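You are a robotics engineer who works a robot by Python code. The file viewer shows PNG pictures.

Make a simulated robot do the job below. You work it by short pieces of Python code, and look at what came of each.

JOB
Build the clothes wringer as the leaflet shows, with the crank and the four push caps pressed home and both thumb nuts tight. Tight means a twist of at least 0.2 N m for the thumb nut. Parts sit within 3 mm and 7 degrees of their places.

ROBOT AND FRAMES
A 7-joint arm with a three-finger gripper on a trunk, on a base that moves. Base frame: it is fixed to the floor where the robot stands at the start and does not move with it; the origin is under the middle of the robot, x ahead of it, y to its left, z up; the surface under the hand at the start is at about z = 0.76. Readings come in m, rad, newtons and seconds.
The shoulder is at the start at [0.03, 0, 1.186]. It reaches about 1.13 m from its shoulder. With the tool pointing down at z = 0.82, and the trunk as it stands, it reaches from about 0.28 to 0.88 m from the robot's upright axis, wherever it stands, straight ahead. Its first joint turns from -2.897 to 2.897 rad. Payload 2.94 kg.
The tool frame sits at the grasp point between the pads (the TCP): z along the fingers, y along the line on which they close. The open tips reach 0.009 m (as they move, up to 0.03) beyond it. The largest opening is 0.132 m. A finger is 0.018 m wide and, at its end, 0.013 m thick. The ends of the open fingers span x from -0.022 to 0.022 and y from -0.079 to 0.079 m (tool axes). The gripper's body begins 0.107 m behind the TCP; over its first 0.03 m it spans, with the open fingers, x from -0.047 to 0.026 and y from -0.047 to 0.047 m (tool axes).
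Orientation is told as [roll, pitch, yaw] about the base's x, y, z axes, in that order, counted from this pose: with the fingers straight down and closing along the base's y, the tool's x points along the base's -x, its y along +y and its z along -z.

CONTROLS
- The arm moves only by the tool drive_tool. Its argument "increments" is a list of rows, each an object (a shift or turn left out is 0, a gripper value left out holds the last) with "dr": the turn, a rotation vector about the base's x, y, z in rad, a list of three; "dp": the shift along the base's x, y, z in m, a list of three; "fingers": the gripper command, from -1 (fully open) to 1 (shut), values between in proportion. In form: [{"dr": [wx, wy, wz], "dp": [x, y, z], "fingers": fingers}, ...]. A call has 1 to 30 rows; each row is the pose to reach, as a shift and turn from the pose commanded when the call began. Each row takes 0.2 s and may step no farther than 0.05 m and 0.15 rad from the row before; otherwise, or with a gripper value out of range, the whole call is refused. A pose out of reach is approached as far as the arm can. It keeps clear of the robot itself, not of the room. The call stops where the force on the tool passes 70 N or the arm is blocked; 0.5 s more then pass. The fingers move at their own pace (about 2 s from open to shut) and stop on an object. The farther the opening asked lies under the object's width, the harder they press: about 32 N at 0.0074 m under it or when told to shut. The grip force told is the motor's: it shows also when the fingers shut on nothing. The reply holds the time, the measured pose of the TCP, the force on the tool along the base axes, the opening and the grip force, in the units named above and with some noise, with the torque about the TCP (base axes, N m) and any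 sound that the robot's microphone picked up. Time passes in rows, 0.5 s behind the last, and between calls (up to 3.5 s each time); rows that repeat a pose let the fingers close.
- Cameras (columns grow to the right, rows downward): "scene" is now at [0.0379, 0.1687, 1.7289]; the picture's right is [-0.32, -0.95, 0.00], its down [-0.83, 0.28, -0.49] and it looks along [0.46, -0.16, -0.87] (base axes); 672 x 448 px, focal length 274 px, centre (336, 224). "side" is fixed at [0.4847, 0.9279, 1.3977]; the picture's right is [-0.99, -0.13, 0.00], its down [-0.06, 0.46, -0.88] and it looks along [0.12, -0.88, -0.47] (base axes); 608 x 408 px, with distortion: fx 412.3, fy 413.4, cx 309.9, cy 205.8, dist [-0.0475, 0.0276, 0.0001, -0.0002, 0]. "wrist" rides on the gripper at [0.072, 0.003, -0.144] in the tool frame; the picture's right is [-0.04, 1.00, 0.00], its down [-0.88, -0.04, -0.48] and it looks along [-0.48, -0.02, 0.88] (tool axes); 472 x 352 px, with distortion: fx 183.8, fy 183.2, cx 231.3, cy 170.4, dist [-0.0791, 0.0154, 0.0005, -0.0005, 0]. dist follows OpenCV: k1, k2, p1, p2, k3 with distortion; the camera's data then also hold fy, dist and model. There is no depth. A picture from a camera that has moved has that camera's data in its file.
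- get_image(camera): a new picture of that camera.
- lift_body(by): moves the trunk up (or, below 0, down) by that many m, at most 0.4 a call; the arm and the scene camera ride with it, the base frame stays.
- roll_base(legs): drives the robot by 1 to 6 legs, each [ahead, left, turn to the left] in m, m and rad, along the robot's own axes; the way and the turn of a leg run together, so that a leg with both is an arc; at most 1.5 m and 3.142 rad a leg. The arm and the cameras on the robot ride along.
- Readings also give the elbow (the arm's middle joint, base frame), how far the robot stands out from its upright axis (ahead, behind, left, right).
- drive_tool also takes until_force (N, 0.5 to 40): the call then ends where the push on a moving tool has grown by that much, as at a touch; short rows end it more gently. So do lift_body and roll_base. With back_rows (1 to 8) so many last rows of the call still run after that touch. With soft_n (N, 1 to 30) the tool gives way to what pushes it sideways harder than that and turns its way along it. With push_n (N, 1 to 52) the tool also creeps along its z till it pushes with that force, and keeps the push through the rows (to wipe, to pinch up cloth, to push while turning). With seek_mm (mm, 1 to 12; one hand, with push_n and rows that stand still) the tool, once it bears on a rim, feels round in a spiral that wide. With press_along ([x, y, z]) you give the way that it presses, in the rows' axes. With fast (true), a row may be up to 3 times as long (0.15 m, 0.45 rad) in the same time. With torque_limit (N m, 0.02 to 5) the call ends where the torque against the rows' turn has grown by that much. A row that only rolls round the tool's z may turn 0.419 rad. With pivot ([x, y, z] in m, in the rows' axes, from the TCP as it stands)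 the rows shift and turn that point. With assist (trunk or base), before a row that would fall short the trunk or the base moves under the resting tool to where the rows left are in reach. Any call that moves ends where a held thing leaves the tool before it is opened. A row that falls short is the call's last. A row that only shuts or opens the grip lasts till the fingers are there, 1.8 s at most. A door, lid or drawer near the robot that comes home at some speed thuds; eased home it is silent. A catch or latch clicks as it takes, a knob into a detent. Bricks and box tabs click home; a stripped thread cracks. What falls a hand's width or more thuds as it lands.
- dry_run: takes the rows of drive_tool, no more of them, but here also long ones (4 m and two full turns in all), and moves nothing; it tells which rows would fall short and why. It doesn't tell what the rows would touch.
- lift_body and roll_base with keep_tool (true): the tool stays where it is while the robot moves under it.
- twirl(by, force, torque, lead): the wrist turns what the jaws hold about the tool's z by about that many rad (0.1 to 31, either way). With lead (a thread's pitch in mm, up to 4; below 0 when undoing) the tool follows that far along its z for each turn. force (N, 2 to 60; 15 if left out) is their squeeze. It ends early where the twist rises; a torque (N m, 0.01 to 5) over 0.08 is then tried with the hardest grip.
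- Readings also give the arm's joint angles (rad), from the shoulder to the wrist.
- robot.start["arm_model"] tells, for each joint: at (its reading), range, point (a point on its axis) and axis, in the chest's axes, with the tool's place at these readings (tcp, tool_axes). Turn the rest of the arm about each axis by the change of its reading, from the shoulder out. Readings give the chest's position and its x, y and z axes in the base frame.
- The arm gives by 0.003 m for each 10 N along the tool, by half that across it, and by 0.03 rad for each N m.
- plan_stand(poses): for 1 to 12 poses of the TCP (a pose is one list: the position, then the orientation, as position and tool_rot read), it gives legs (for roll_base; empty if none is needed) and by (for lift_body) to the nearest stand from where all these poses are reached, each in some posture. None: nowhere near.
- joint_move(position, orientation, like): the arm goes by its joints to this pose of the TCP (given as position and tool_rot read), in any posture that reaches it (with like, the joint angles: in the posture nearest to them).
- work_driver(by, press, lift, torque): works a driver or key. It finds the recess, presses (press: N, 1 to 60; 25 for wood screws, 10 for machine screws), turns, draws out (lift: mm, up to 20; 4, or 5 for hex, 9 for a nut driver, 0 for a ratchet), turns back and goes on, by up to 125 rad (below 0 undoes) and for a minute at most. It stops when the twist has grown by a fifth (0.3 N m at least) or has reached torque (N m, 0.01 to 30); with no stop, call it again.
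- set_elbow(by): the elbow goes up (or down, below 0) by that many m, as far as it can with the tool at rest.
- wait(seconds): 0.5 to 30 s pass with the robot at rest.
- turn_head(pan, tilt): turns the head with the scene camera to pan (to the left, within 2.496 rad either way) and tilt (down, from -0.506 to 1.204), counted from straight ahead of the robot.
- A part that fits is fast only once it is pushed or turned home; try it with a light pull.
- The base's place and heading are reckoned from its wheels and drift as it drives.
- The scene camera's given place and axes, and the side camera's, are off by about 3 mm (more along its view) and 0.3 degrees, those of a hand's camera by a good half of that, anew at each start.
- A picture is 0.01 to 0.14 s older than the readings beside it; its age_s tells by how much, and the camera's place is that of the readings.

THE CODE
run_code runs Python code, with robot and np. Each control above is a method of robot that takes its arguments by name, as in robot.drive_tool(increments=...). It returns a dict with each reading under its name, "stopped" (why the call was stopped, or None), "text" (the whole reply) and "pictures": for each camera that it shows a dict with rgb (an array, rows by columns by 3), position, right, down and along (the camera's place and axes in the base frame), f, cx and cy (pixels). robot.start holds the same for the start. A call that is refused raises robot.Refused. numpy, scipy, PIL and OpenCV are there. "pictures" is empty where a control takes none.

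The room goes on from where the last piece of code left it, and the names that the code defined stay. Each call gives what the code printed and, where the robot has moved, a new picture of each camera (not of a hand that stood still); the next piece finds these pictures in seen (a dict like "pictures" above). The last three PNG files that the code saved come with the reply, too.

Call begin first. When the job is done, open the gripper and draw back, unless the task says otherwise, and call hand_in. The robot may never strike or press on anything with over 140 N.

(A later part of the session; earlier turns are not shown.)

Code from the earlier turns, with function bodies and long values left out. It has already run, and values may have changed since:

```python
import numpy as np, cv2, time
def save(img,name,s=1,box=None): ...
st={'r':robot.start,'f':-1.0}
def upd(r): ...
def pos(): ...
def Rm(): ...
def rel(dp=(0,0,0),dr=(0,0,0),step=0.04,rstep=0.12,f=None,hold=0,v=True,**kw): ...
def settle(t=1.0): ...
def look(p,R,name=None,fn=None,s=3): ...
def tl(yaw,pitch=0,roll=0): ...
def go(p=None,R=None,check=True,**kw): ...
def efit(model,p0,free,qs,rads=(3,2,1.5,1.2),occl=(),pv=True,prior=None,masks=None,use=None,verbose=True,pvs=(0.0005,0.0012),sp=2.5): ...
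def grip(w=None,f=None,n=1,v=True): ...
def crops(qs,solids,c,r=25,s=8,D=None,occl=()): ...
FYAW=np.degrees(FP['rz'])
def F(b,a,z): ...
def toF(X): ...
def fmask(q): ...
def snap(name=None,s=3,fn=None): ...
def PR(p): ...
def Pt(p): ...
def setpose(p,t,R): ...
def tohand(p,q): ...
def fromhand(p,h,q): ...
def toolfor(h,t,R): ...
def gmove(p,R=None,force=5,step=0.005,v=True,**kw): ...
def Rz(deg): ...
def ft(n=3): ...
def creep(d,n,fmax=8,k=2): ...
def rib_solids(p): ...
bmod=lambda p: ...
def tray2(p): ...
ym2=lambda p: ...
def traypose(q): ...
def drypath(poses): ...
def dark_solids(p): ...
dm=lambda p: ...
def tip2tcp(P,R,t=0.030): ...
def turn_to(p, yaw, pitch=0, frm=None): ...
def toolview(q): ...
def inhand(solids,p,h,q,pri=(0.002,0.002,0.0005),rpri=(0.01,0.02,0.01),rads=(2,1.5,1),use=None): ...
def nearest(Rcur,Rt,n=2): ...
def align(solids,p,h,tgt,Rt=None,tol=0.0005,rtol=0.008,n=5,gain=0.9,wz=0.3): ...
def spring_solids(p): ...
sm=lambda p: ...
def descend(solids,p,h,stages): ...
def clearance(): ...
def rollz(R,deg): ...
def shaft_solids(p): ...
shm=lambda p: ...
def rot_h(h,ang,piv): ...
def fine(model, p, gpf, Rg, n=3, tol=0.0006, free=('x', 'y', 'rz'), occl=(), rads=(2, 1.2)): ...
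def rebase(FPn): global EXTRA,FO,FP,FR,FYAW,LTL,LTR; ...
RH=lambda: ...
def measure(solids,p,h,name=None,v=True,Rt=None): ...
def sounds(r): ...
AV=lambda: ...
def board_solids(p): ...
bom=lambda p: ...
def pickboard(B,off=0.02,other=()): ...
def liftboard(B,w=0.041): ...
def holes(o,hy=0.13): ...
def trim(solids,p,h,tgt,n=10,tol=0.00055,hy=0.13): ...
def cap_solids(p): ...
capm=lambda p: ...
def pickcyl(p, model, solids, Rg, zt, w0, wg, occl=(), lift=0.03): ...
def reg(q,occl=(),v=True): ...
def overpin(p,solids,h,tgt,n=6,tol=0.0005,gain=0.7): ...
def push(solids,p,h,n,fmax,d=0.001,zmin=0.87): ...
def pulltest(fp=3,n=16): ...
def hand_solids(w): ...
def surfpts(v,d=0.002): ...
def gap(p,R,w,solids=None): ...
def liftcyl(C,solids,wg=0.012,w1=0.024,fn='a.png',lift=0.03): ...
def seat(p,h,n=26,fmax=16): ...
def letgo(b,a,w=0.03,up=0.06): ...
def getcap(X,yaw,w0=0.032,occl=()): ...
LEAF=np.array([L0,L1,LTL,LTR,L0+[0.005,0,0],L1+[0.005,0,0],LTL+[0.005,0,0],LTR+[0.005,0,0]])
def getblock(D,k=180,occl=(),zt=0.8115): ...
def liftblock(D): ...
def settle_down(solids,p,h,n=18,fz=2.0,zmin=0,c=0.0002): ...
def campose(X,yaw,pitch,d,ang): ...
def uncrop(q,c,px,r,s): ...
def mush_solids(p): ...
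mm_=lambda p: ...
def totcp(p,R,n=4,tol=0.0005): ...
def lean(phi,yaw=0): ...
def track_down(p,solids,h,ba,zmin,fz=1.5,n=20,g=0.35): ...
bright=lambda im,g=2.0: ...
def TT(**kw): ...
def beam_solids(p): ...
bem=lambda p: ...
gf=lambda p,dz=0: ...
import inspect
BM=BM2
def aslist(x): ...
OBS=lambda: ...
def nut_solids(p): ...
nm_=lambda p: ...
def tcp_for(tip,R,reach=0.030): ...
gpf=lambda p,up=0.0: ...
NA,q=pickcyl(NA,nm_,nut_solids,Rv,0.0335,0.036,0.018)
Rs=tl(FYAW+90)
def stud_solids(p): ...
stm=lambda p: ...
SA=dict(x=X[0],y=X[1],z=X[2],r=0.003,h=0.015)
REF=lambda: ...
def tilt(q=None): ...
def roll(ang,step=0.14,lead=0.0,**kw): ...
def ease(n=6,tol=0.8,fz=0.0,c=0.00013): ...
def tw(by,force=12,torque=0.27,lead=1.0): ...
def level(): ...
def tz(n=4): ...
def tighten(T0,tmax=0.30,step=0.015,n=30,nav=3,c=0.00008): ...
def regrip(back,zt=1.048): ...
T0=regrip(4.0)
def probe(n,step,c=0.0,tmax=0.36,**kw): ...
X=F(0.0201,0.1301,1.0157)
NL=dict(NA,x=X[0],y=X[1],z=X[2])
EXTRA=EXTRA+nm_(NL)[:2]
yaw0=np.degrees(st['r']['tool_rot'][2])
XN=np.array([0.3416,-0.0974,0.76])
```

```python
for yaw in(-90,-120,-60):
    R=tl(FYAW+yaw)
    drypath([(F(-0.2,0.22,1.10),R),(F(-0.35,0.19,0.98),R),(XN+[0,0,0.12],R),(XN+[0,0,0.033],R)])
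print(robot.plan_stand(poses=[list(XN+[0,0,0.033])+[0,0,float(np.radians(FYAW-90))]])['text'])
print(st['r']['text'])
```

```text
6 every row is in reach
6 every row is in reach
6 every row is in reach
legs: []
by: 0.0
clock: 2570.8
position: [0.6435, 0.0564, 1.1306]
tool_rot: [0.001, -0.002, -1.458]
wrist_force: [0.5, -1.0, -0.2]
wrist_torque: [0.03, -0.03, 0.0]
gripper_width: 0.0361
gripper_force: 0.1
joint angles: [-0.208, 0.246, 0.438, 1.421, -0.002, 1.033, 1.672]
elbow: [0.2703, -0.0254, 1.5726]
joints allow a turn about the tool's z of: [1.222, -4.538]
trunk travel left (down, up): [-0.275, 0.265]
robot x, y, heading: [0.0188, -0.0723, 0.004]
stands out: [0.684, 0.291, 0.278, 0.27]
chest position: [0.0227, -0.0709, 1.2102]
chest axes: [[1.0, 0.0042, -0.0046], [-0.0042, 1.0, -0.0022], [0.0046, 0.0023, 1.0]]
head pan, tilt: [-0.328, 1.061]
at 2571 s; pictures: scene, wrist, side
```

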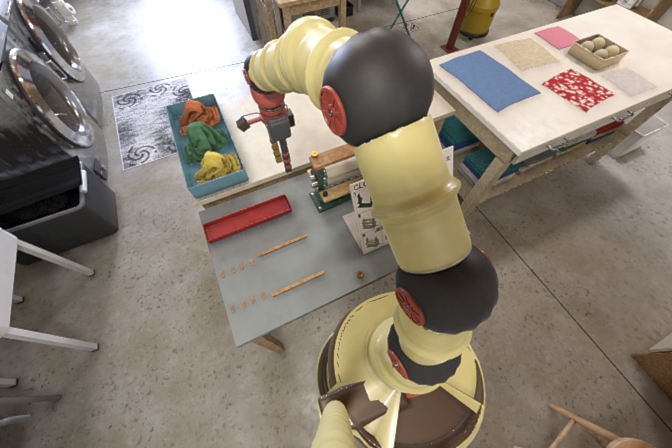

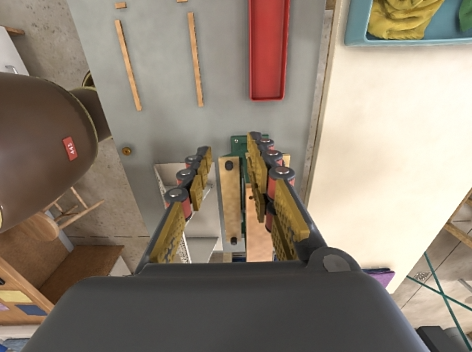

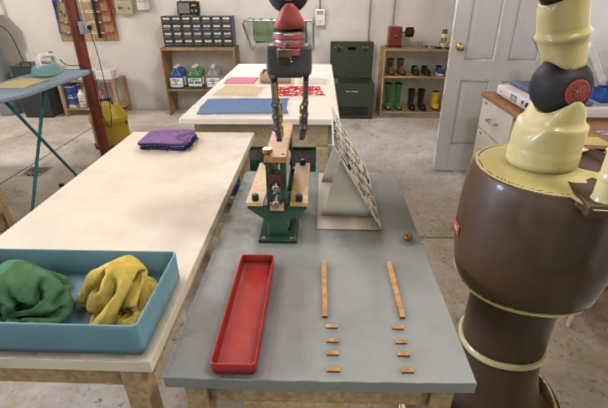

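```python
Rv=tl(FYAW-90)
go(F(-0.2,0.22,1.10),Rv,step=0.025,v=False)
go(F(-0.34,0.20,0.98),Rv,step=0.02); print(st['r']['elbow'])
qc=look(XN+[0,0.02,0.14],Rv); print(st['r']['elbow'],st['r']['joint angles'])
NB=dict(NA,x=XN[0],y=XN[1],z=0.76)
NB,_=efit(nm_,NB,['x','y'],[qc],rads=(5,3,2,1.2),pv=False,sp=1.2,prior=dict(x=0.02,y=0.02))
save(crops([qc],nm_(NB),Pt(NB)+[0,0,0.006],r=30,s=9),'a.png',1)
```

```text
p [ 0.3619 -0.0292  0.9821] rpy [-0.002 -0.002 -1.453] F [-0.4, 0.3, 0.1] T [0.02, 0.04, -0.02] w 0.0361 0.0 stop: None ["joints allow a turn about the tool's z of: [1.396, -4.538]"]
[0.1397, -0.062, 1.6051]
[0.2062, -0.0725, 1.5605] [0.014, -0.129, 0.922, 2.124, 0.002, 0.227, 1.442]
x=0.3403(0.3) y=-0.0983(0.3) n [69]
at 2578 s; pictures: scene, wrist, side, a.png
```

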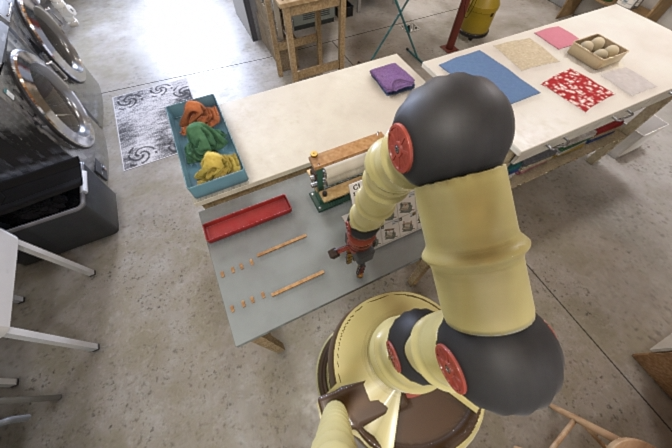

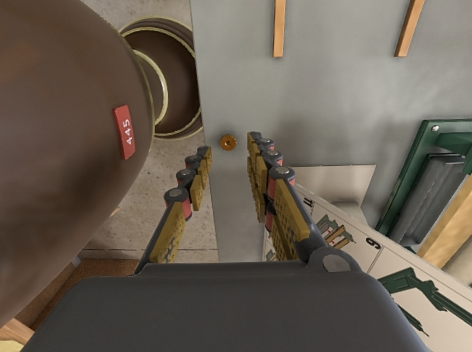

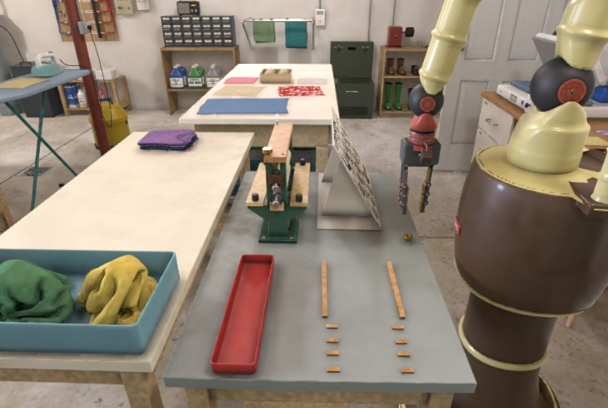

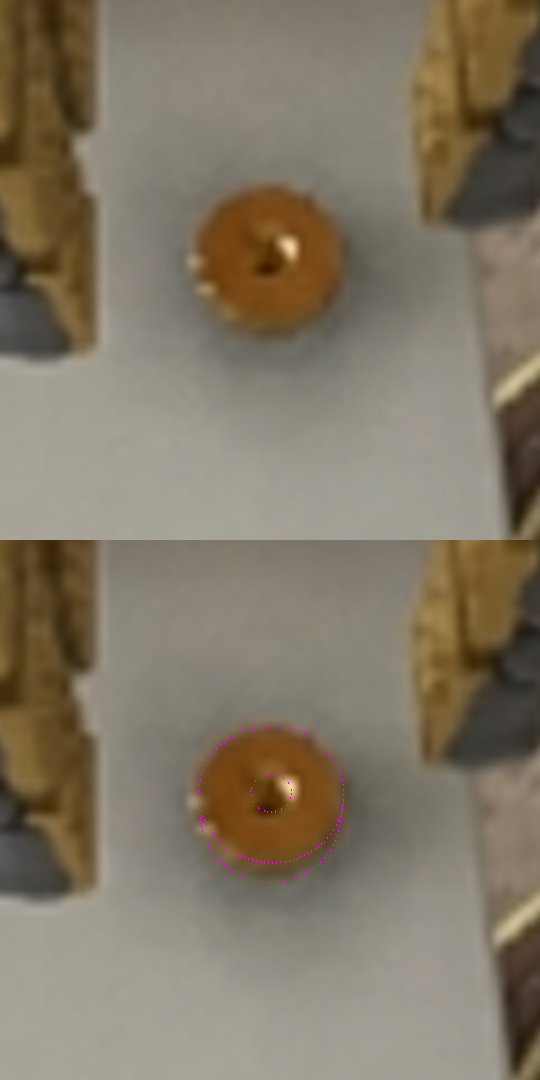

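```python
r=gmove(Pt(NB)+[0,0,0.065],Rv,force=3,step=0.008); print(st['r']['joint angles'])
NB,q=pickcyl(NB,nm_,nut_solids,Rv,0.0335,0.036,0.018); print(st['r']['joint angles'])
fm0,_=ft(1); print(fm0)
assert np.linalg.norm(fm0)<1.5 and np.linalg.norm(q['tcp']-Pt(NB)-[0,0,0.0335])<0.0018
grip(0.028,v=False); grip(0.017,n=2); settle(); q=snap(); h0=tohand(NB,q); print(h0[0], tilt(), st['r']['mean force'])
r=rel([0,0,0.03],step=0.005,until_force=4,v=False); settle(); q=snap(); print(st['r']['mean force'],q['raw']['w'])
h0=(np.array([-0.0003,-0.0002,h0[0][2]]),np.diag([-1.,1,-1]))
hN2=inhand(nut_solids,NB,h0,q,pri=(0.0007,0.0007,0.0005),rpri=(0.01,0.02,0.001),rads=(1.5,1))
o=fromhand(NB,hN2,q)
save(crops([q],nm_(o),Pt(o)+[0,0,0.006],r=30,s=9),'a.png',1)
```

```text
p [ 0.3404 -0.0983  0.826 ] rpy [-0.002 -0.002 -1.453] F [0.4, -0.1, -0.2] T [0.01, -0.01, 0.01] w 0.0361 0.1 stop: None ["joints allow a turn about the tool's z of: [4.363, -4.363]"]
[0.091, 0.028, 1.044, 2.002, 0.002, 0.066, 1.365]
err mm [  0.5  -0.7 -10.5] mrad [ 1. -2. -1.]
err mm [0.3 0.8 1.2] mrad [ 1. -2. -2.]
err mm [  0.3   0.7 -20.8] mrad [ 1. -2. -2.]
err mm [ 0.9 -0.8 -1.7] mrad [ 1. -2. -2.]
err mm [ 0.4 -0.2 -0.2] mrad [ 2. -2. -2.]
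[0.094, 0.073, 1.093, 1.948, 0.01, 0.028, 1.354]
[ 0.2032 -0.4163 -0.22  ]
p [ 0.3398 -0.0976  0.7937] rpy [-0.005  0.    -1.452] F [-0.4, -0.1, 0.2] T [0.0, 0.0, -0.04] w 0.0238 25.1 stop: None ['mean force: [-0.01, -0.28, 0.15]', "joints allow a turn about the tool's z of: [4.363, -6.283]"]
[-0.002   0.0013  0.0333] [-0.005 -0.   ] [-0.05, -0.13, 0.07]
[-0.06, -0.11, -0.66] 0.0238
x=0.0000(0.3) y=0.0001(0.3) z=0.0334(0.5) rx=0.0012(9.8) ry=-0.0012(17.5) rz=0.0000(1.0) n [51]
at 2597 s; pictures: scene, wrist, side, a.png
```

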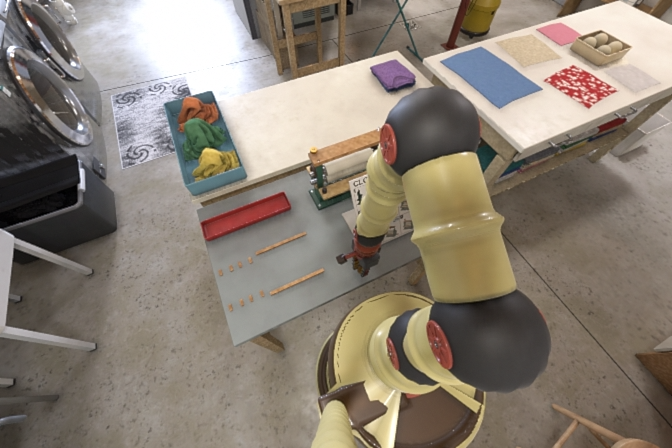

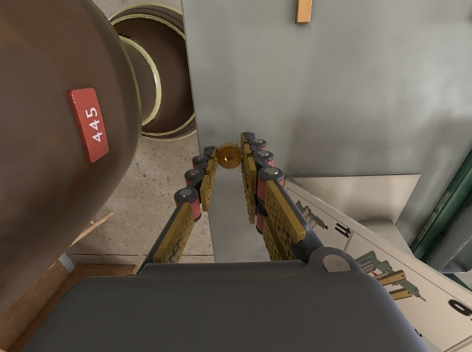

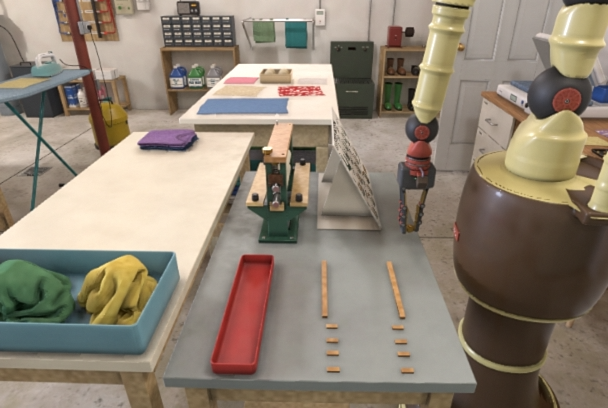

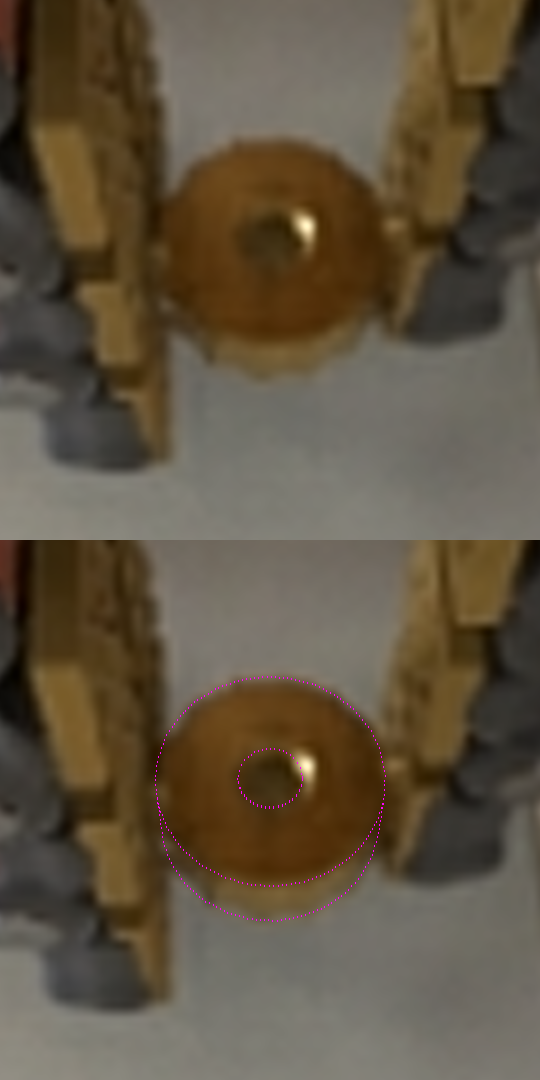

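```python
go(XN+[0,0.02,0.14],Rv,step=0.015,v=False)
go(F(-0.34,0.20,0.98),Rv,step=0.02,v=False)
go(F(-0.2,0.22,1.13),Rv,step=0.025); print(st['r']['joint angles'])
turn_to(F(-0.02,0.18,1.135),FYAW+90,frm=FYAW-90)
go(F(0.0201,-0.1301,1.135),Rs,step=0.025)
go(F(0.0201,-0.1301,1.105),Rs,step=0.01,v=False)
settle(0.8); q=snap()
hN2=inhand(nut_solids,NB,hN2,q,pri=(0.0007,0.0007,0.0005),rpri=(0.01,0.02,0.001),rads=(1.5,1))
hN2=(np.array([0.5*(hN2[0][0]-0.0003),0.5*(hN2[0][1]-0.0002),0.0333]),np.diag([-1.,1,-1]))
q,o=measure(nut_solids,NB,hN2)
X=F(0.0201,-0.1301,1.0157); SB=dict(SA,x=X[0],y=X[1],z=X[2])
save(crops([q],nm_(o)+stm(SB)+bem(BM),X+[0,0,0.015],r=40,s=8),'a.png',1)
```

```text
p [0.4981 0.0091 1.13  ] rpy [ 0.005 -0.001 -1.452] F [0.5, 0.1, 0.2] T [0.03, 0.0, 0.04] w 0.0238 25.3 stop: None ["joints allow a turn about the tool's z of: [1.222, -4.538]"]
[-0.173, -0.14, 0.52, 1.805, 0.0, 0.946, 1.628]
p [ 0.7596 -0.315   1.1333] rpy [-0.005  0.     1.69 ] F [-0.2, -0.6, -0.8] T [0.01, 0.02, -0.01] w 0.0238 25.1 stop: None ["joints allow a turn about the tool's z of: [4.887, -0.873]"]
x=-0.0001(0.3) y=0.0001(0.4) z=0.0335(0.5) rx=0.0004(9.8) ry=0.0056(17.8) rz=0.0000(1.0) n [50]
obj in frame [ 0.0191 -0.129   1.0734] rot mrad [ 6. -1.  2.] F [-0.   0.3 -0.5] T [ 0.01 -0.01 -0.01]
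at 2617 s; pictures: scene, wrist, side, a.png
```

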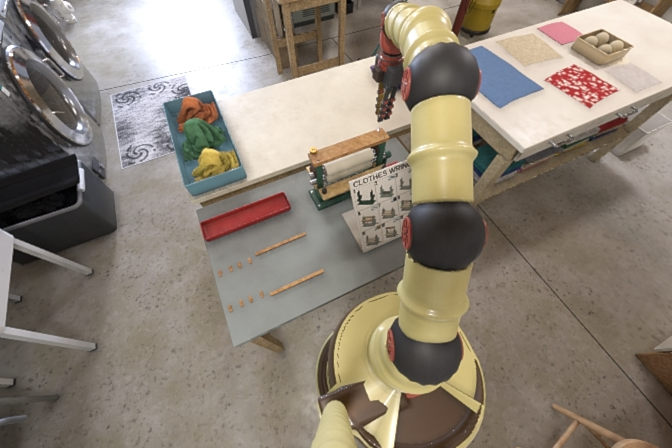

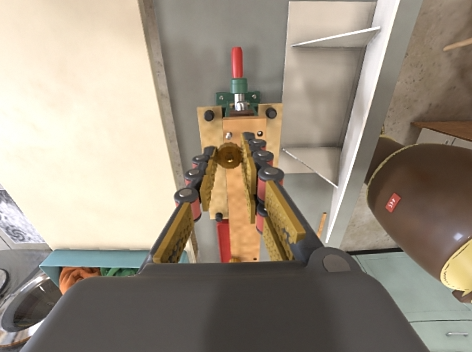

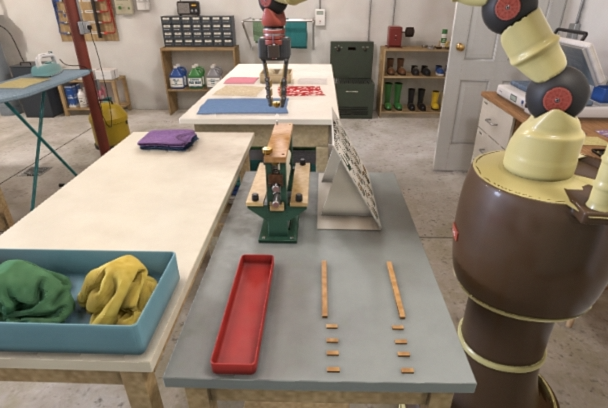

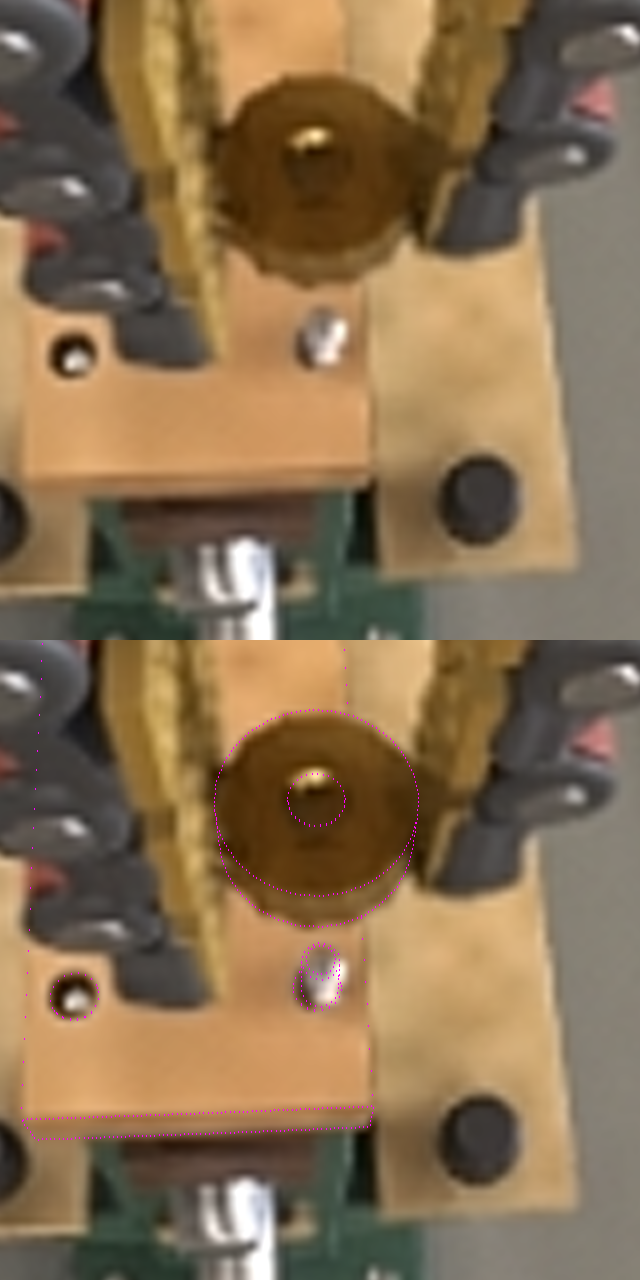

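```python
st['Rt']=Rs@hN2[1]
r=gmove(F(0.0212,-0.1307,1.072),Rs,force=3,step=0.006,v=False)
q,o=overpin(NB,nut_solids,hN2,[0.0206,-0.1299,1.0355],n=8,tol=0.0004)
print(tilt(),tilt(q))
q,o=track_down(NB,nut_solids,hN2,[0.0206,-0.1299],1.0275,fz=1.0,n=14)
print('--')
q,o=settle_down(nut_solids,NB,hN2,n=12,fz=2.5,zmin=1.017,c=0.00025)
```

```text
obj in frame [ 0.0218 -0.1295  1.0399] rot mrad [6. 0. 3.] F [ 0.2  0.5 -0.6] T [-0.   -0.01 -0.03]
obj in frame [ 0.0206 -0.1294  1.0347] rot mrad [5. 0. 2.] F [ 0.  -0.3 -0.4] T [-0.   -0.02 -0.02]
obj in frame [ 0.02   -0.1298  1.035 ] rot mrad [ 6. -0.  3.] F [ 0.2  0.2 -0.8] T [ 0.01 -0.   -0.02]
obj in frame [ 0.02   -0.1298  1.035 ] rot mrad [ 6. -0.  3.] F [-0.2 -0.1 -0.4] T [-0.01  0.    0.  ]
obj in frame [ 0.0209 -0.1298  1.0351] rot mrad [5. 1. 2.] F [-0.   0.1 -0.4] T [-0.   -0.01  0.02]
[0.001 0.003] [-0.0007  0.005 ]
obj in frame [ 0.0206 -0.1293  1.0341] rot mrad [ 5. -0.  2.] F [-0.2  0.1 -0.3] T [-0.04  0.02 -0.02]
obj in frame [ 0.021  -0.1303  1.0338] rot mrad [6. 1. 3.] F [ 0.1 -0.1 -0.8] T [-0.05 -0.    0.01]
obj in frame [ 0.0208 -0.1297  1.0329] rot mrad [5. 0. 2.] F [-0.1  0.2 -0.6] T [-0.02  0.03 -0.01]
obj in frame [ 0.021 -0.13   1.031] rot mrad [5. 0. 2.] F [-0.1 -0.3 -0.6] T [-0.02 -0.02  0.04]
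obj in frame [ 0.0203 -0.13    1.0308] rot mrad [6. 1. 3.] F [-0.2 -0.  -0.3] T [-0.02 -0.01 -0.02]
obj in frame [ 0.0204 -0.1302  1.0295] rot mrad [5. 0. 2.] F [-0.1  0.3  0.1] T [ 0.03 -0.02 -0.01]
obj in frame [ 0.0202 -0.1297  1.0289] rot mrad [5. 0. 3.] F [ 0.1 -0.  -0.4] T [ 0.02  0.01 -0.02]
obj in frame [ 0.0207 -0.1301  1.0275] rot mrad [8. 1. 3.] F [-0.5  1.7  0. ] T [ 0.07 -0.02  0.02]
obj in frame [ 0.0201 -0.1299  1.0262] rot mrad [7. 0. 2.] F [-0.1  1.9  0.2] T [0.08 0.02 0.02]
--
obj in frame [ 0.0208 -0.1299  1.0255] rot mrad [6. 1. 2.] F [-0.6  0.5 -0.8] T [0.01 0.03 0.02]
obj in frame [ 0.0204 -0.1298  1.0246] rot mrad [ 6. -0.  2.] F [ 0.2  0.9 -0.3] T [ 0.01 -0.01  0.  ]
obj in frame [ 0.0209 -0.1298  1.0236] rot mrad [5. 1. 3.] F [-1.2  0.4 -0.5] T [0.02 0.06 0.  ]
obj in frame [ 0.0204 -0.1299  1.0229] rot mrad [7. 0. 3.] F [ 0.5  0.5 -0.6] T [ 0.03 -0.02  0.02]
obj in frame [ 0.0203 -0.1294  1.0218] rot mrad [5. 1. 3.] F [ 0.3 -0.2 -0.8] T [ 0.01 -0.    0.01]
obj in frame [ 0.0204 -0.1295  1.0211] rot mrad [ 7. -2.  3.] F [1.8 0.6 1.8] T [ 0.01 -0.05  0.05]
obj in frame [ 0.0204 -0.1295  1.0211] rot mrad [ 6. -2.  4.] F [1.8 0.7 4.2] T [ 0.04 -0.04  0.07]
at 2646 s; pictures: scene, wrist, side
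```

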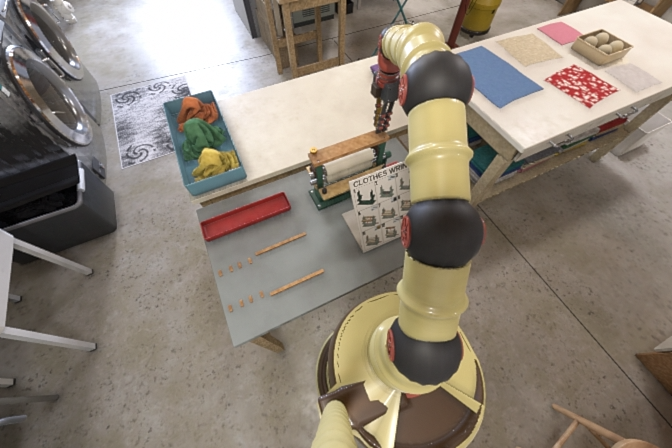

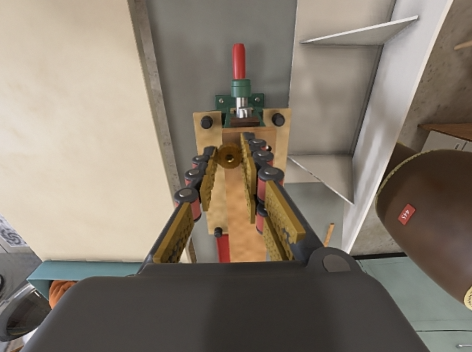

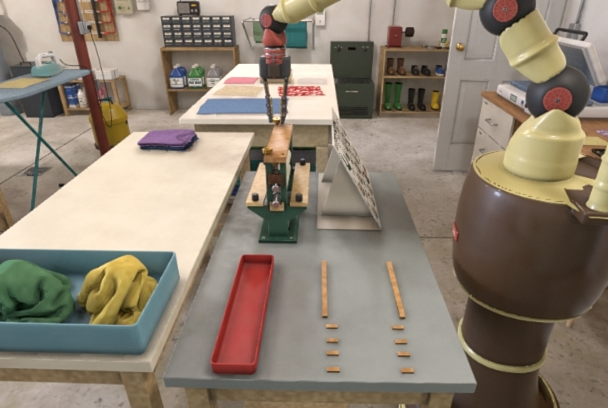

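```python
for k in range(3):
    r=roll(1.3,push_n=3,torque_limit=0.12); settle(0.6); print(sounds(r),st['r']['mean force'])
    if r['stopped']: break
    f=np.array(st['r']['mean force'])
    if np.abs(f[:2]).max()>2.5: rel(np.r_[np.clip(f[:2]*0.0001,-0.0005,0.0005),0],v=False)
ease(n=3,fz=-0.4,tol=1.5,c=0.0001)
p0=pos().copy()
for i in range(4):
    rel([0,0,0.0006],v=False); settle(0.8); print(st['r']['mean force'],(pos()-p0)*1000)
    if st['r']['mean force'][2]<-2.5: break
ease(n=3,fz=-0.4,tol=1.5,c=0.0001)
q,o=measure(nut_solids,NB,hN2)
```

```text
p [ 0.7607 -0.3145  1.0545] rpy [ 0.005 -0.005  0.386] F [2.3, 0.8, 2.9] T [-0.04, -0.02, 0.04] w 0.0238 24.8 stop: None ["joints allow a turn about the tool's z of: [3.665, -2.269]"]
[] [2.48, 0.9, 2.36]
p [ 0.7605 -0.3134  1.0541] rpy [ 0.008  0.002 -0.913] F [1.6, -2.0, 3.0] T [-0.04, -0.04, 0.03] w 0.0238 24.4 stop: None ["joints allow a turn about the tool's z of: [2.269, -3.491]"]
[] [1.1, -1.99, 2.59]
p [ 0.76   -0.3135  1.0538] rpy [ 0.004  0.01  -2.21 ] F [0.8, -2.8, 2.9] T [-0.05, -0.07, 0.04] w 0.0238 25.1 stop: None ["joints allow a turn about the tool's z of: [1.047, -4.887]"]
[] [0.77, -1.94, 2.55]
F [ 0.6 -2.3  3. ] p [ 0.0211 -0.1302  1.0538] tilt [0.0083 0.0059]
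F [-2.  -1.1  0.7] p [ 0.0212 -0.1302  1.0538] tilt [0.0076 0.0052]
F [ 0.1 -2.1  0.5] p [ 0.0211 -0.1302  1.0538] tilt [0.0055 0.0058]
[-1.85, -1.6, -1.84] [0.1 0.  0. ]
[-2.24, -1.26, -1.95] [0.1 0.  0. ]
[-2.22, -1.66, -3.96] [0.1 0.  0. ]
F [-2.1 -1.2 -3.4] p [ 0.0212 -0.1302  1.0538] tilt [0.0048 0.0065]
F [ 1.1  0.1 -2.8] p [ 0.0211 -0.1302  1.0538] tilt [0.0055 0.0058]
F [ 2.3  1.3 -3.1] p [ 0.0211 -0.1302  1.0538] tilt [0.0069 0.0073]
obj in frame [ 0.0203 -0.1305  1.0203] rot mrad [  -0.   -7. 2385.] F [-2.   0.6 -0.7] T [-0.06  0.03  0.  ]
at 2666 s; pictures: scene, wrist, side
```

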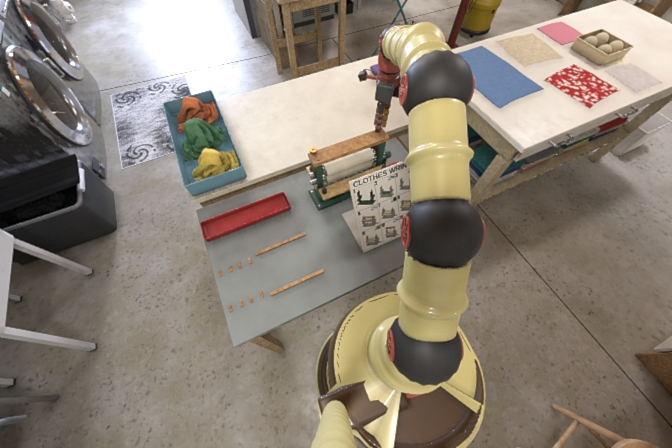

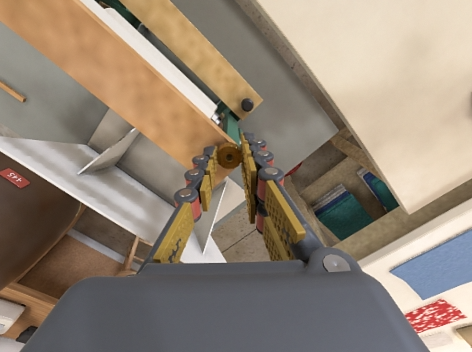

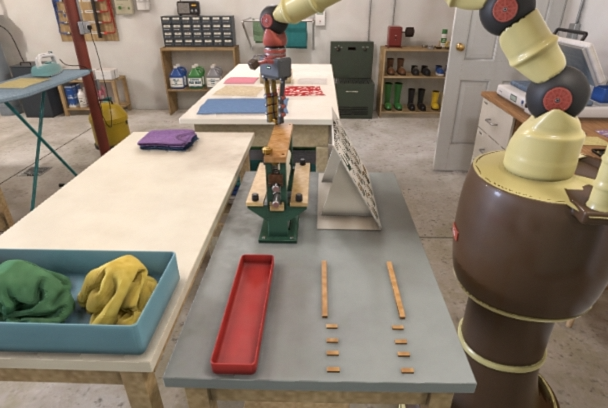

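```python
r=tw(26,torque=0.27)
q,o=measure(nut_solids,NB,hN2)
h=inhand(nut_solids,NB,hN2,snap(),pri=(0.001,0.001,0.001),rpri=(0.005,0.005,0.001),rads=(1.5,1))
o=fromhand(NB,h,q); print(toF(Pt(o)))
save(crops([q],nm_(o)+bem(BM),Pt(o)+[0,0,0.006],r=30,s=9),'a.png',1)
```

```text
p [ 0.7596 -0.3147  1.0502] rpy [ 0.004  0.012 -2.921] F [0.0, -0.7, 1.0] T [-0.02, -0.01, 0.01] w 0.0371 0.1 stop: None ['mean force: [-0.61, 0.17, -0.2]', 'fingers rolled: 19.548', 'strokes: 7']
obj in frame [ 0.0203 -0.1307  1.0168] rot mrad [  -6.   -5. 1674.] F [-0.1 -0.1 -0. ] T [ 0.    0.   -0.03]
x=-0.0005(0.4) y=-0.0005(0.2) z=0.0336(0.9) rx=0.0002(5.0) ry=0.0002(5.0) rz=0.0000(1.0) n [71]
[ 0.02   -0.1303  1.0166]
at 2734 s; pictures: scene, wrist, side, a.png
```

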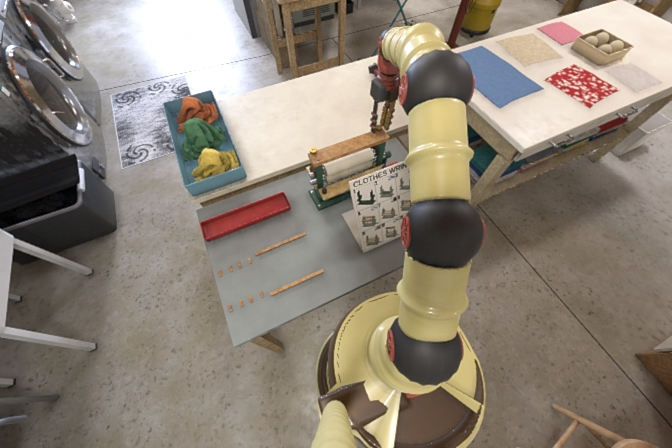

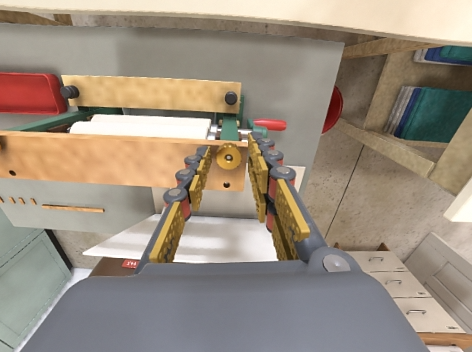

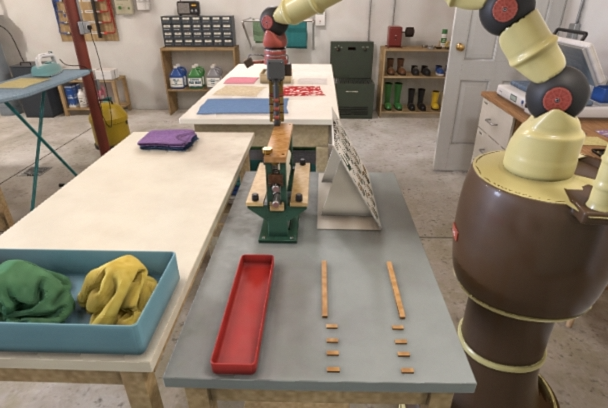

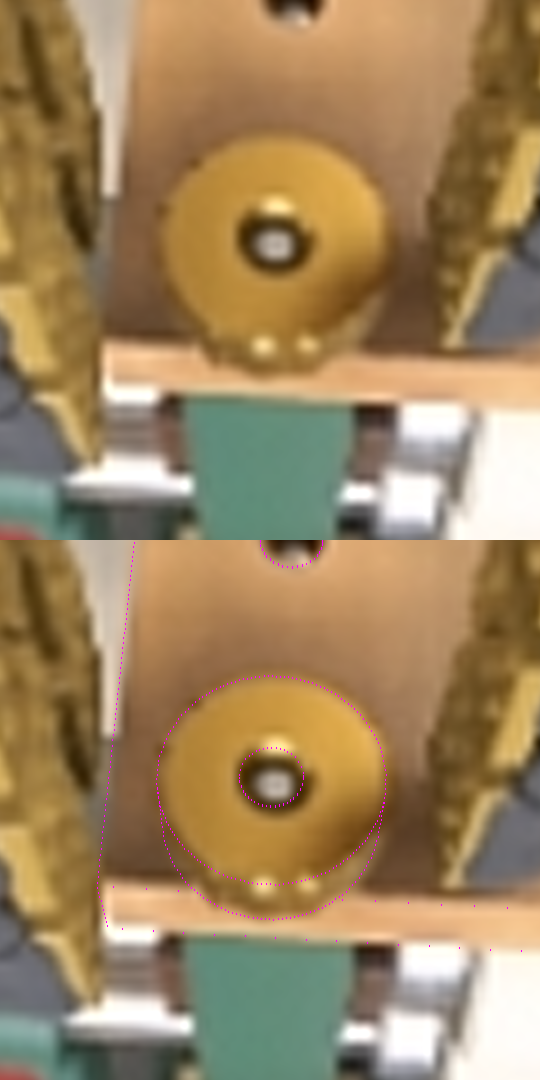

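```python
r=tw(10,torque=0.27)
q,o=measure(nut_solids,NB,hN2)
h=inhand(nut_solids,NB,hN2,snap(),pri=(0.001,0.001,0.001),rpri=(0.005,0.005,0.001),rads=(1.5,1))
o=fromhand(NB,h,q); print(toF(Pt(o)))
save(crops([q],nm_(o)+bem(BM),Pt(o)+[0,0,0.006],r=30,s=9),'a.png',1)
```

```text
p [ 0.76   -0.3118  1.05  ] rpy [ 0.007  0.007 -2.048] F [-0.1, 0.2, -0.9] T [0.0, 0.01, 0.0] w 0.0365 0.1 stop: the twist at the wrist rose to the torque asked for ['mean force: [0.16, -0.06, -0.1]', 'fingers rolled: 1.885', 'strokes: 4', 'stopped: the twist at the wrist rose to the torque asked for']
obj in frame [ 0.021  -0.1293  1.0153] rot mrad [  -8.   -3. 2547.] F [ 0.1 -0.1  0.2] T [ 0.02 -0.03 -0.02]
x=-0.0015(0.4) y=0.0003(0.2) z=0.0327(0.9) rx=0.0004(5.0) ry=0.0001(5.0) rz=-0.0000(1.0) n [71]
[ 0.0206 -0.1306  1.0159]
at 2769 s; pictures: scene, wrist, side, a.png
```

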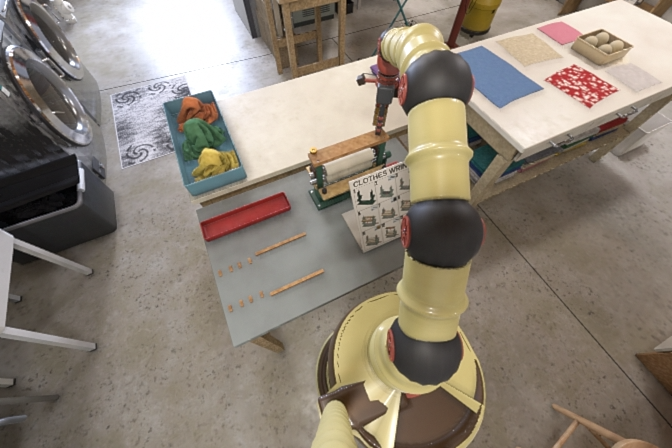

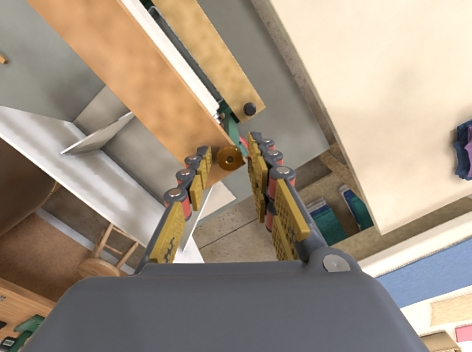

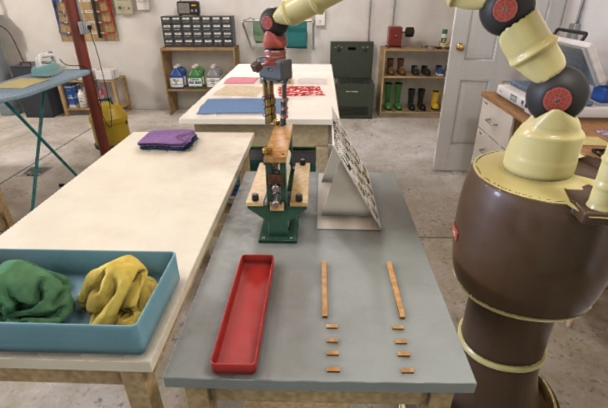

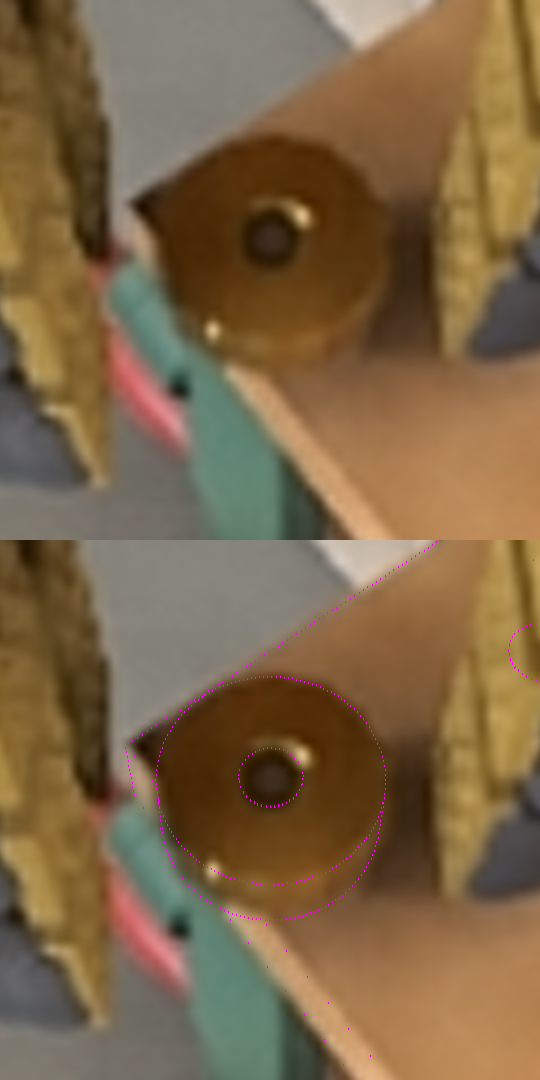

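```python
T0=regrip(1.2,zt=1.0492)
P2=probe(45,0.012,c=0.00006,tmax=0.30)
```

```text
p [ 0.7611 -0.312   1.0483] rpy [ 0.001 -0.006 -0.843] F [-0.4, 0.0, 0.1] T [-0.02, -0.02, 0.02] w 0.0365 0.0 stop: None ["joints allow a turn about the tool's z of: [2.443, -3.491]"]
x=-0.0016(0.3) y=-0.0014(0.3) z=0.0329(0.5) rx=-0.0002(5.0) ry=-0.0003(5.0) rz=-0.0000(1.0) n [71]
centre err [-0.0222 -1.7689  0.566 ] [ 0.0017 -0.0025]
x=-0.0002(0.3) y=-0.0009(0.2) z=0.0330(0.5) rx=-0.0002(5.0) ry=-0.0004(5.0) rz=-0.0000(1.0) n [71]
centre err [-0.5964 -0.4362  0.6793] [ 0.0017 -0.0025]
x=-0.0003(0.3) y=-0.0003(0.2) z=0.0329(0.5) rx=-0.0000(5.0) ry=-0.0003(5.0) rz=-0.0000(1.0) n [71]
centre err [-0.0503 -0.0396  0.1307] [ 0.0017 -0.0025]
zero [0.001 0.002 0.003] [-0.    0.01 -0.01]
[-0.032  0.038 -0.02 ] [-0.9 -0.9  0. ]
0.007 t=0.12 w=0.0244 g=31.8 [-0.8, -1.1, 0.6] [] None
0.017 t=0.14 w=0.0244 g=32.4 [0.0, -1.7, -0.2] [] None
0.029 t=0.11 w=0.0244 g=31.6 [0.4, -2.1, -0.1] [] None
0.045 t=0.17 w=0.0244 g=31.6 [0.4, -2.3, -0.2] [] None
0.051 t=0.16 w=0.0241 g=31.7 [-1.5, -2.4, 0.5] [] None
0.063 t=0.17 w=0.0241 g=31.7 [-2.4, -1.7, 0.4] [] None
0.076 t=0.19 w=0.0241 g=31.6 [-2.2, -1.2, 1.3] [] None
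0.088 t=0.15 w=0.0241 g=31.7 [-2.6, -3.0, -0.1] [] None
0.099 t=0.20 w=0.0241 g=31.4 [-2.3, -2.3, 0.0] [] None
0.112 t=0.19 w=0.0241 g=32.0 [-4.0, -1.2, 0.1] [] None
0.125 t=0.15 w=0.0241 g=31.8 [-1.1, -2.2, -0.4] [] None
0.134 t=0.17 w=0.0241 g=32.1 [-2.8, -1.2, -0.1] [] None
0.149 t=0.17 w=0.0241 g=32.0 [-2.1, -0.8, -1.1] [] None
0.159 t=0.17 w=0.0241 g=31.9 [-0.8, -2.0, 0.8] [] None
0.173 t=0.17 w=0.0241 g=31.4 [-0.5, -1.4, -0.4] [] None
0.185 t=0.17 w=0.0241 g=31.8 [-2.4, -1.2, 0.0] [] None
0.198 t=0.18 w=0.0241 g=32.4 [-2.3, -1.8, -0.7] [] None
0.208 t=0.13 w=0.0241 g=31.5 [-3.1, 1.2, -0.2] [] None
0.220 t=0.19 w=0.0241 g=31.8 [-3.4, -0.2, -0.2] [] None
0.235 t=0.17 w=0.0241 g=31.3 [-3.1, 1.8, 0.5] [] None
0.247 t=0.15 w=0.0241 g=32.0 [-2.0, 1.4, 0.3] [] None
0.261 t=0.10 w=0.0241 g=31.7 [-0.5, 1.1, -0.5] [] None
0.268 t=0.13 w=0.0241 g=31.6 [-1.0, 1.3, 0.3] [] None
0.277 t=0.18 w=0.0241 g=32.2 [0.2, 2.6, -0.4] [] None
0.300 t=0.07 w=0.0241 g=32.0 [1.7, -1.8, -2.5] [] None
0.309 t=0.18 w=0.0241 g=32.2 [2.5, -1.8, -2.6] [] None
0.322 t=0.15 w=0.0241 g=32.0 [2.1, -2.2, 0.1] [] None
0.329 t=0.15 w=0.0241 g=32.4 [0.8, -2.8, -0.5] [] None
0.344 t=0.18 w=0.0241 g=31.7 [2.9, -3.5, 0.1] [] None
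0.358 t=0.17 w=0.0241 g=31.8 [1.2, -1.2, -0.6] [] None
0.363 t=0.15 w=0.0241 g=31.9 [2.7, 0.8, -1.2] [] None
0.377 t=0.12 w=0.0241 g=31.7 [2.2, 1.5, 0.0] [] None
0.390 t=0.14 w=0.0241 g=31.9 [2.1, -0.4, 1.0] [] None
0.402 t=0.17 w=0.0241 g=32.0 [1.5, -1.2, 0.4] [] None
0.415 t=0.17 w=0.0241 g=32.3 [2.3, 0.6, 0.0] [] None
0.428 t=0.18 w=0.0241 g=32.0 [2.0, 1.8, -0.2] [] None
0.441 t=0.19 w=0.0241 g=32.2 [3.4, 1.0, 0.8] [] None
0.456 t=0.16 w=0.0241 g=31.5 [-0.3, 1.9, -0.3] [] None
0.465 t=0.12 w=0.0241 g=32.3 [-1.1, 2.2, -1.6] [] None
0.477 t=0.18 w=0.0241 g=32.2 [0.8, 1.8, -2.2] [] None
0.489 t=0.17 w=0.0241 g=31.8 [1.4, 2.9, -1.8] [] None
0.498 t=0.12 w=0.0241 g=32.3 [2.2, 1.7, -2.9] [] None
0.507 t=0.19 w=0.0241 g=32.1 [1.8, 1.5, -0.3] [] None
0.521 t=0.15 w=0.0241 g=32.1 [1.7, 2.0, 0.1] [] None
0.532 t=0.16 w=0.0241 g=31.4 [0.9, 3.2, 0.1] [] None
at 2802 s; pictures: scene, wrist, side
```

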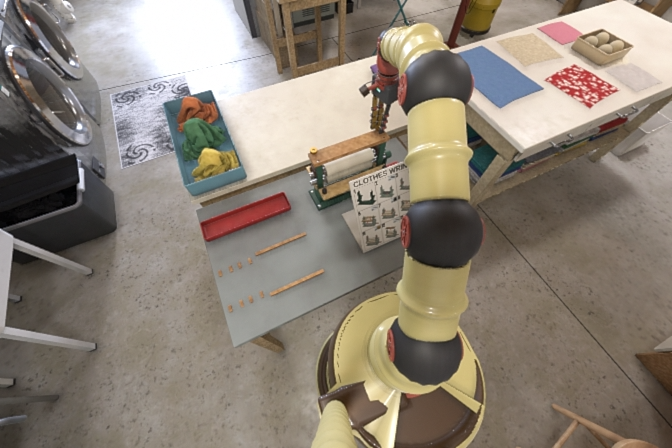

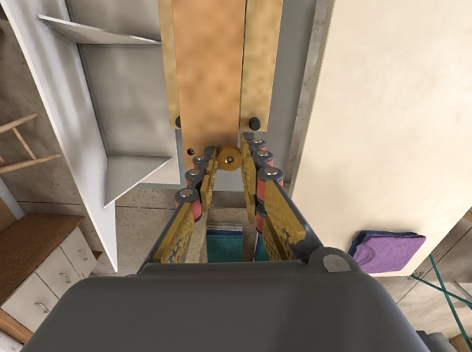

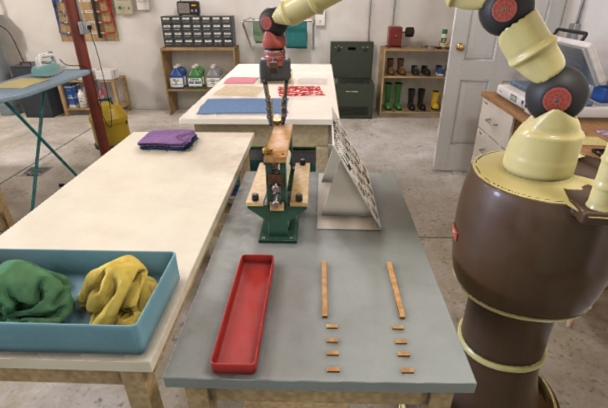

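```python
ims=[];LOG=[]
def probe2(n,step,c=0.00006,tmax=0.30):
    for i in range(n):
        z=Rm()[:,2]; F_=np.array(st['r']['wrist_force']); dp=np.clip(F_*c,-0.0003,0.0003)*(np.abs(F_)>2.5)
        r=upd(robot.drive_tool(increments=[{'dr':(z*step).tolist(),'dp':dp.tolist()}]))
        t=r['wrist_torque'][2]-T0[2]; LOG.append((r['tool_rot'][2],t,r['gripper_width']))
        pc=r['pictures'].get('wrist'); ims.append((pc['rgb'] if pc else snap()['rgb'])[137:181,208:252].copy())
        print('%.3f t=%.2f w=%.4f'%LOG[-1],r['wrist_force'],sounds(r),r['stopped'] or '')
        if t>tmax or sounds(r) or r['stopped'] or np.linalg.norm(r['wrist_force'])>12: break
probe2(48,0.02)
import cv2
def sheet(L,cols=8,s=4):
    L=[cv2.resize(x[::-1,::-1],None,fx=s,fy=s,interpolation=cv2.INTER_CUBIC) for x in L]
    while len(L)%cols: L.append(np.zeros_like(L[0]))
    return np.vstack([np.hstack(L[i:i+cols]) for i in range(0,len(L),cols)])
save(sheet(ims),'a.png',1)
```

```text
-1.398 t=0.18 w=0.0241 [2.2, 2.7, 0.2] [] 
-1.424 t=0.11 w=0.0241 [3.2, 2.6, 0.6] [] 
-1.436 t=0.21 w=0.0241 [2.1, 2.4, -0.6] [] 
-1.458 t=0.15 w=0.0241 [1.2, 1.5, -1.0] [] 
-1.478 t=0.20 w=0.0241 [1.1, 2.2, 0.2] [] 
-1.497 t=0.24 w=0.0241 [1.2, 2.2, -0.1] [] 
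-1.519 t=0.24 w=0.0241 [2.7, 2.4, 0.2] [] 
-1.536 t=0.22 w=0.0241 [-0.4, 2.9, 0.4] [] 
-1.559 t=0.25 w=0.0241 [2.1, 1.9, 0.1] [] 
-1.579 t=0.28 w=0.0241 [1.0, 1.4, 0.2] [] 
-1.598 t=0.27 w=0.0241 [1.8, 1.6, 0.6] [] 
-1.617 t=0.25 w=0.0241 [2.4, 1.5, -0.5] [] 
-1.637 t=0.30 w=0.0241 [1.5, 2.5, -0.7] [] 
-1.657 t=0.23 w=0.0241 [1.7, 2.1, -0.1] [] 
-1.676 t=0.26 w=0.0241 [1.6, 0.8, -0.1] [] 
-1.694 t=0.30 w=0.0241 [2.4, 1.9, 0.0] [] 
-1.716 t=0.24 w=0.0241 [1.9, 1.8, -0.7] [] 
-1.732 t=0.28 w=0.0241 [3.6, 0.5, 0.1] [] 
-1.759 t=0.24 w=0.0241 [5.5, 1.8, -0.8] [] 
-1.778 t=0.25 w=0.0241 [3.1, 1.7, -1.9] [] 
-1.798 t=0.28 w=0.0241 [3.3, 0.0, 0.5] [] 
-1.816 t=0.29 w=0.0241 [1.4, 2.2, 0.8] [] 
-1.836 t=0.24 w=0.0241 [2.6, 2.1, 0.3] [] 
-1.856 t=0.28 w=0.0241 [-0.3, 2.4, -0.2] [] 
-1.875 t=0.27 w=0.0241 [0.8, 2.3, -0.3] [] 
-1.895 t=0.30 w=0.0241 [2.1, 1.7, -0.9] [] 
-1.915 t=0.29 w=0.0241 [-0.2, 2.4, -1.1] [] 
-1.941 t=0.08 w=0.0241 [-0.1, -0.1, -0.6] [] 
-1.955 t=0.27 w=0.0241 [-1.2, 0.9, -1.2] [] 
-1.976 t=0.24 w=0.0241 [-2.0, 0.9, -0.6] [] 
-1.995 t=0.29 w=0.0241 [-0.7, -0.9, -0.6] [] 
-2.014 t=0.31 w=0.0241 [-2.0, 1.6, -0.9] []
at 2816 s; pictures: scene, wrist, side, a.png
```

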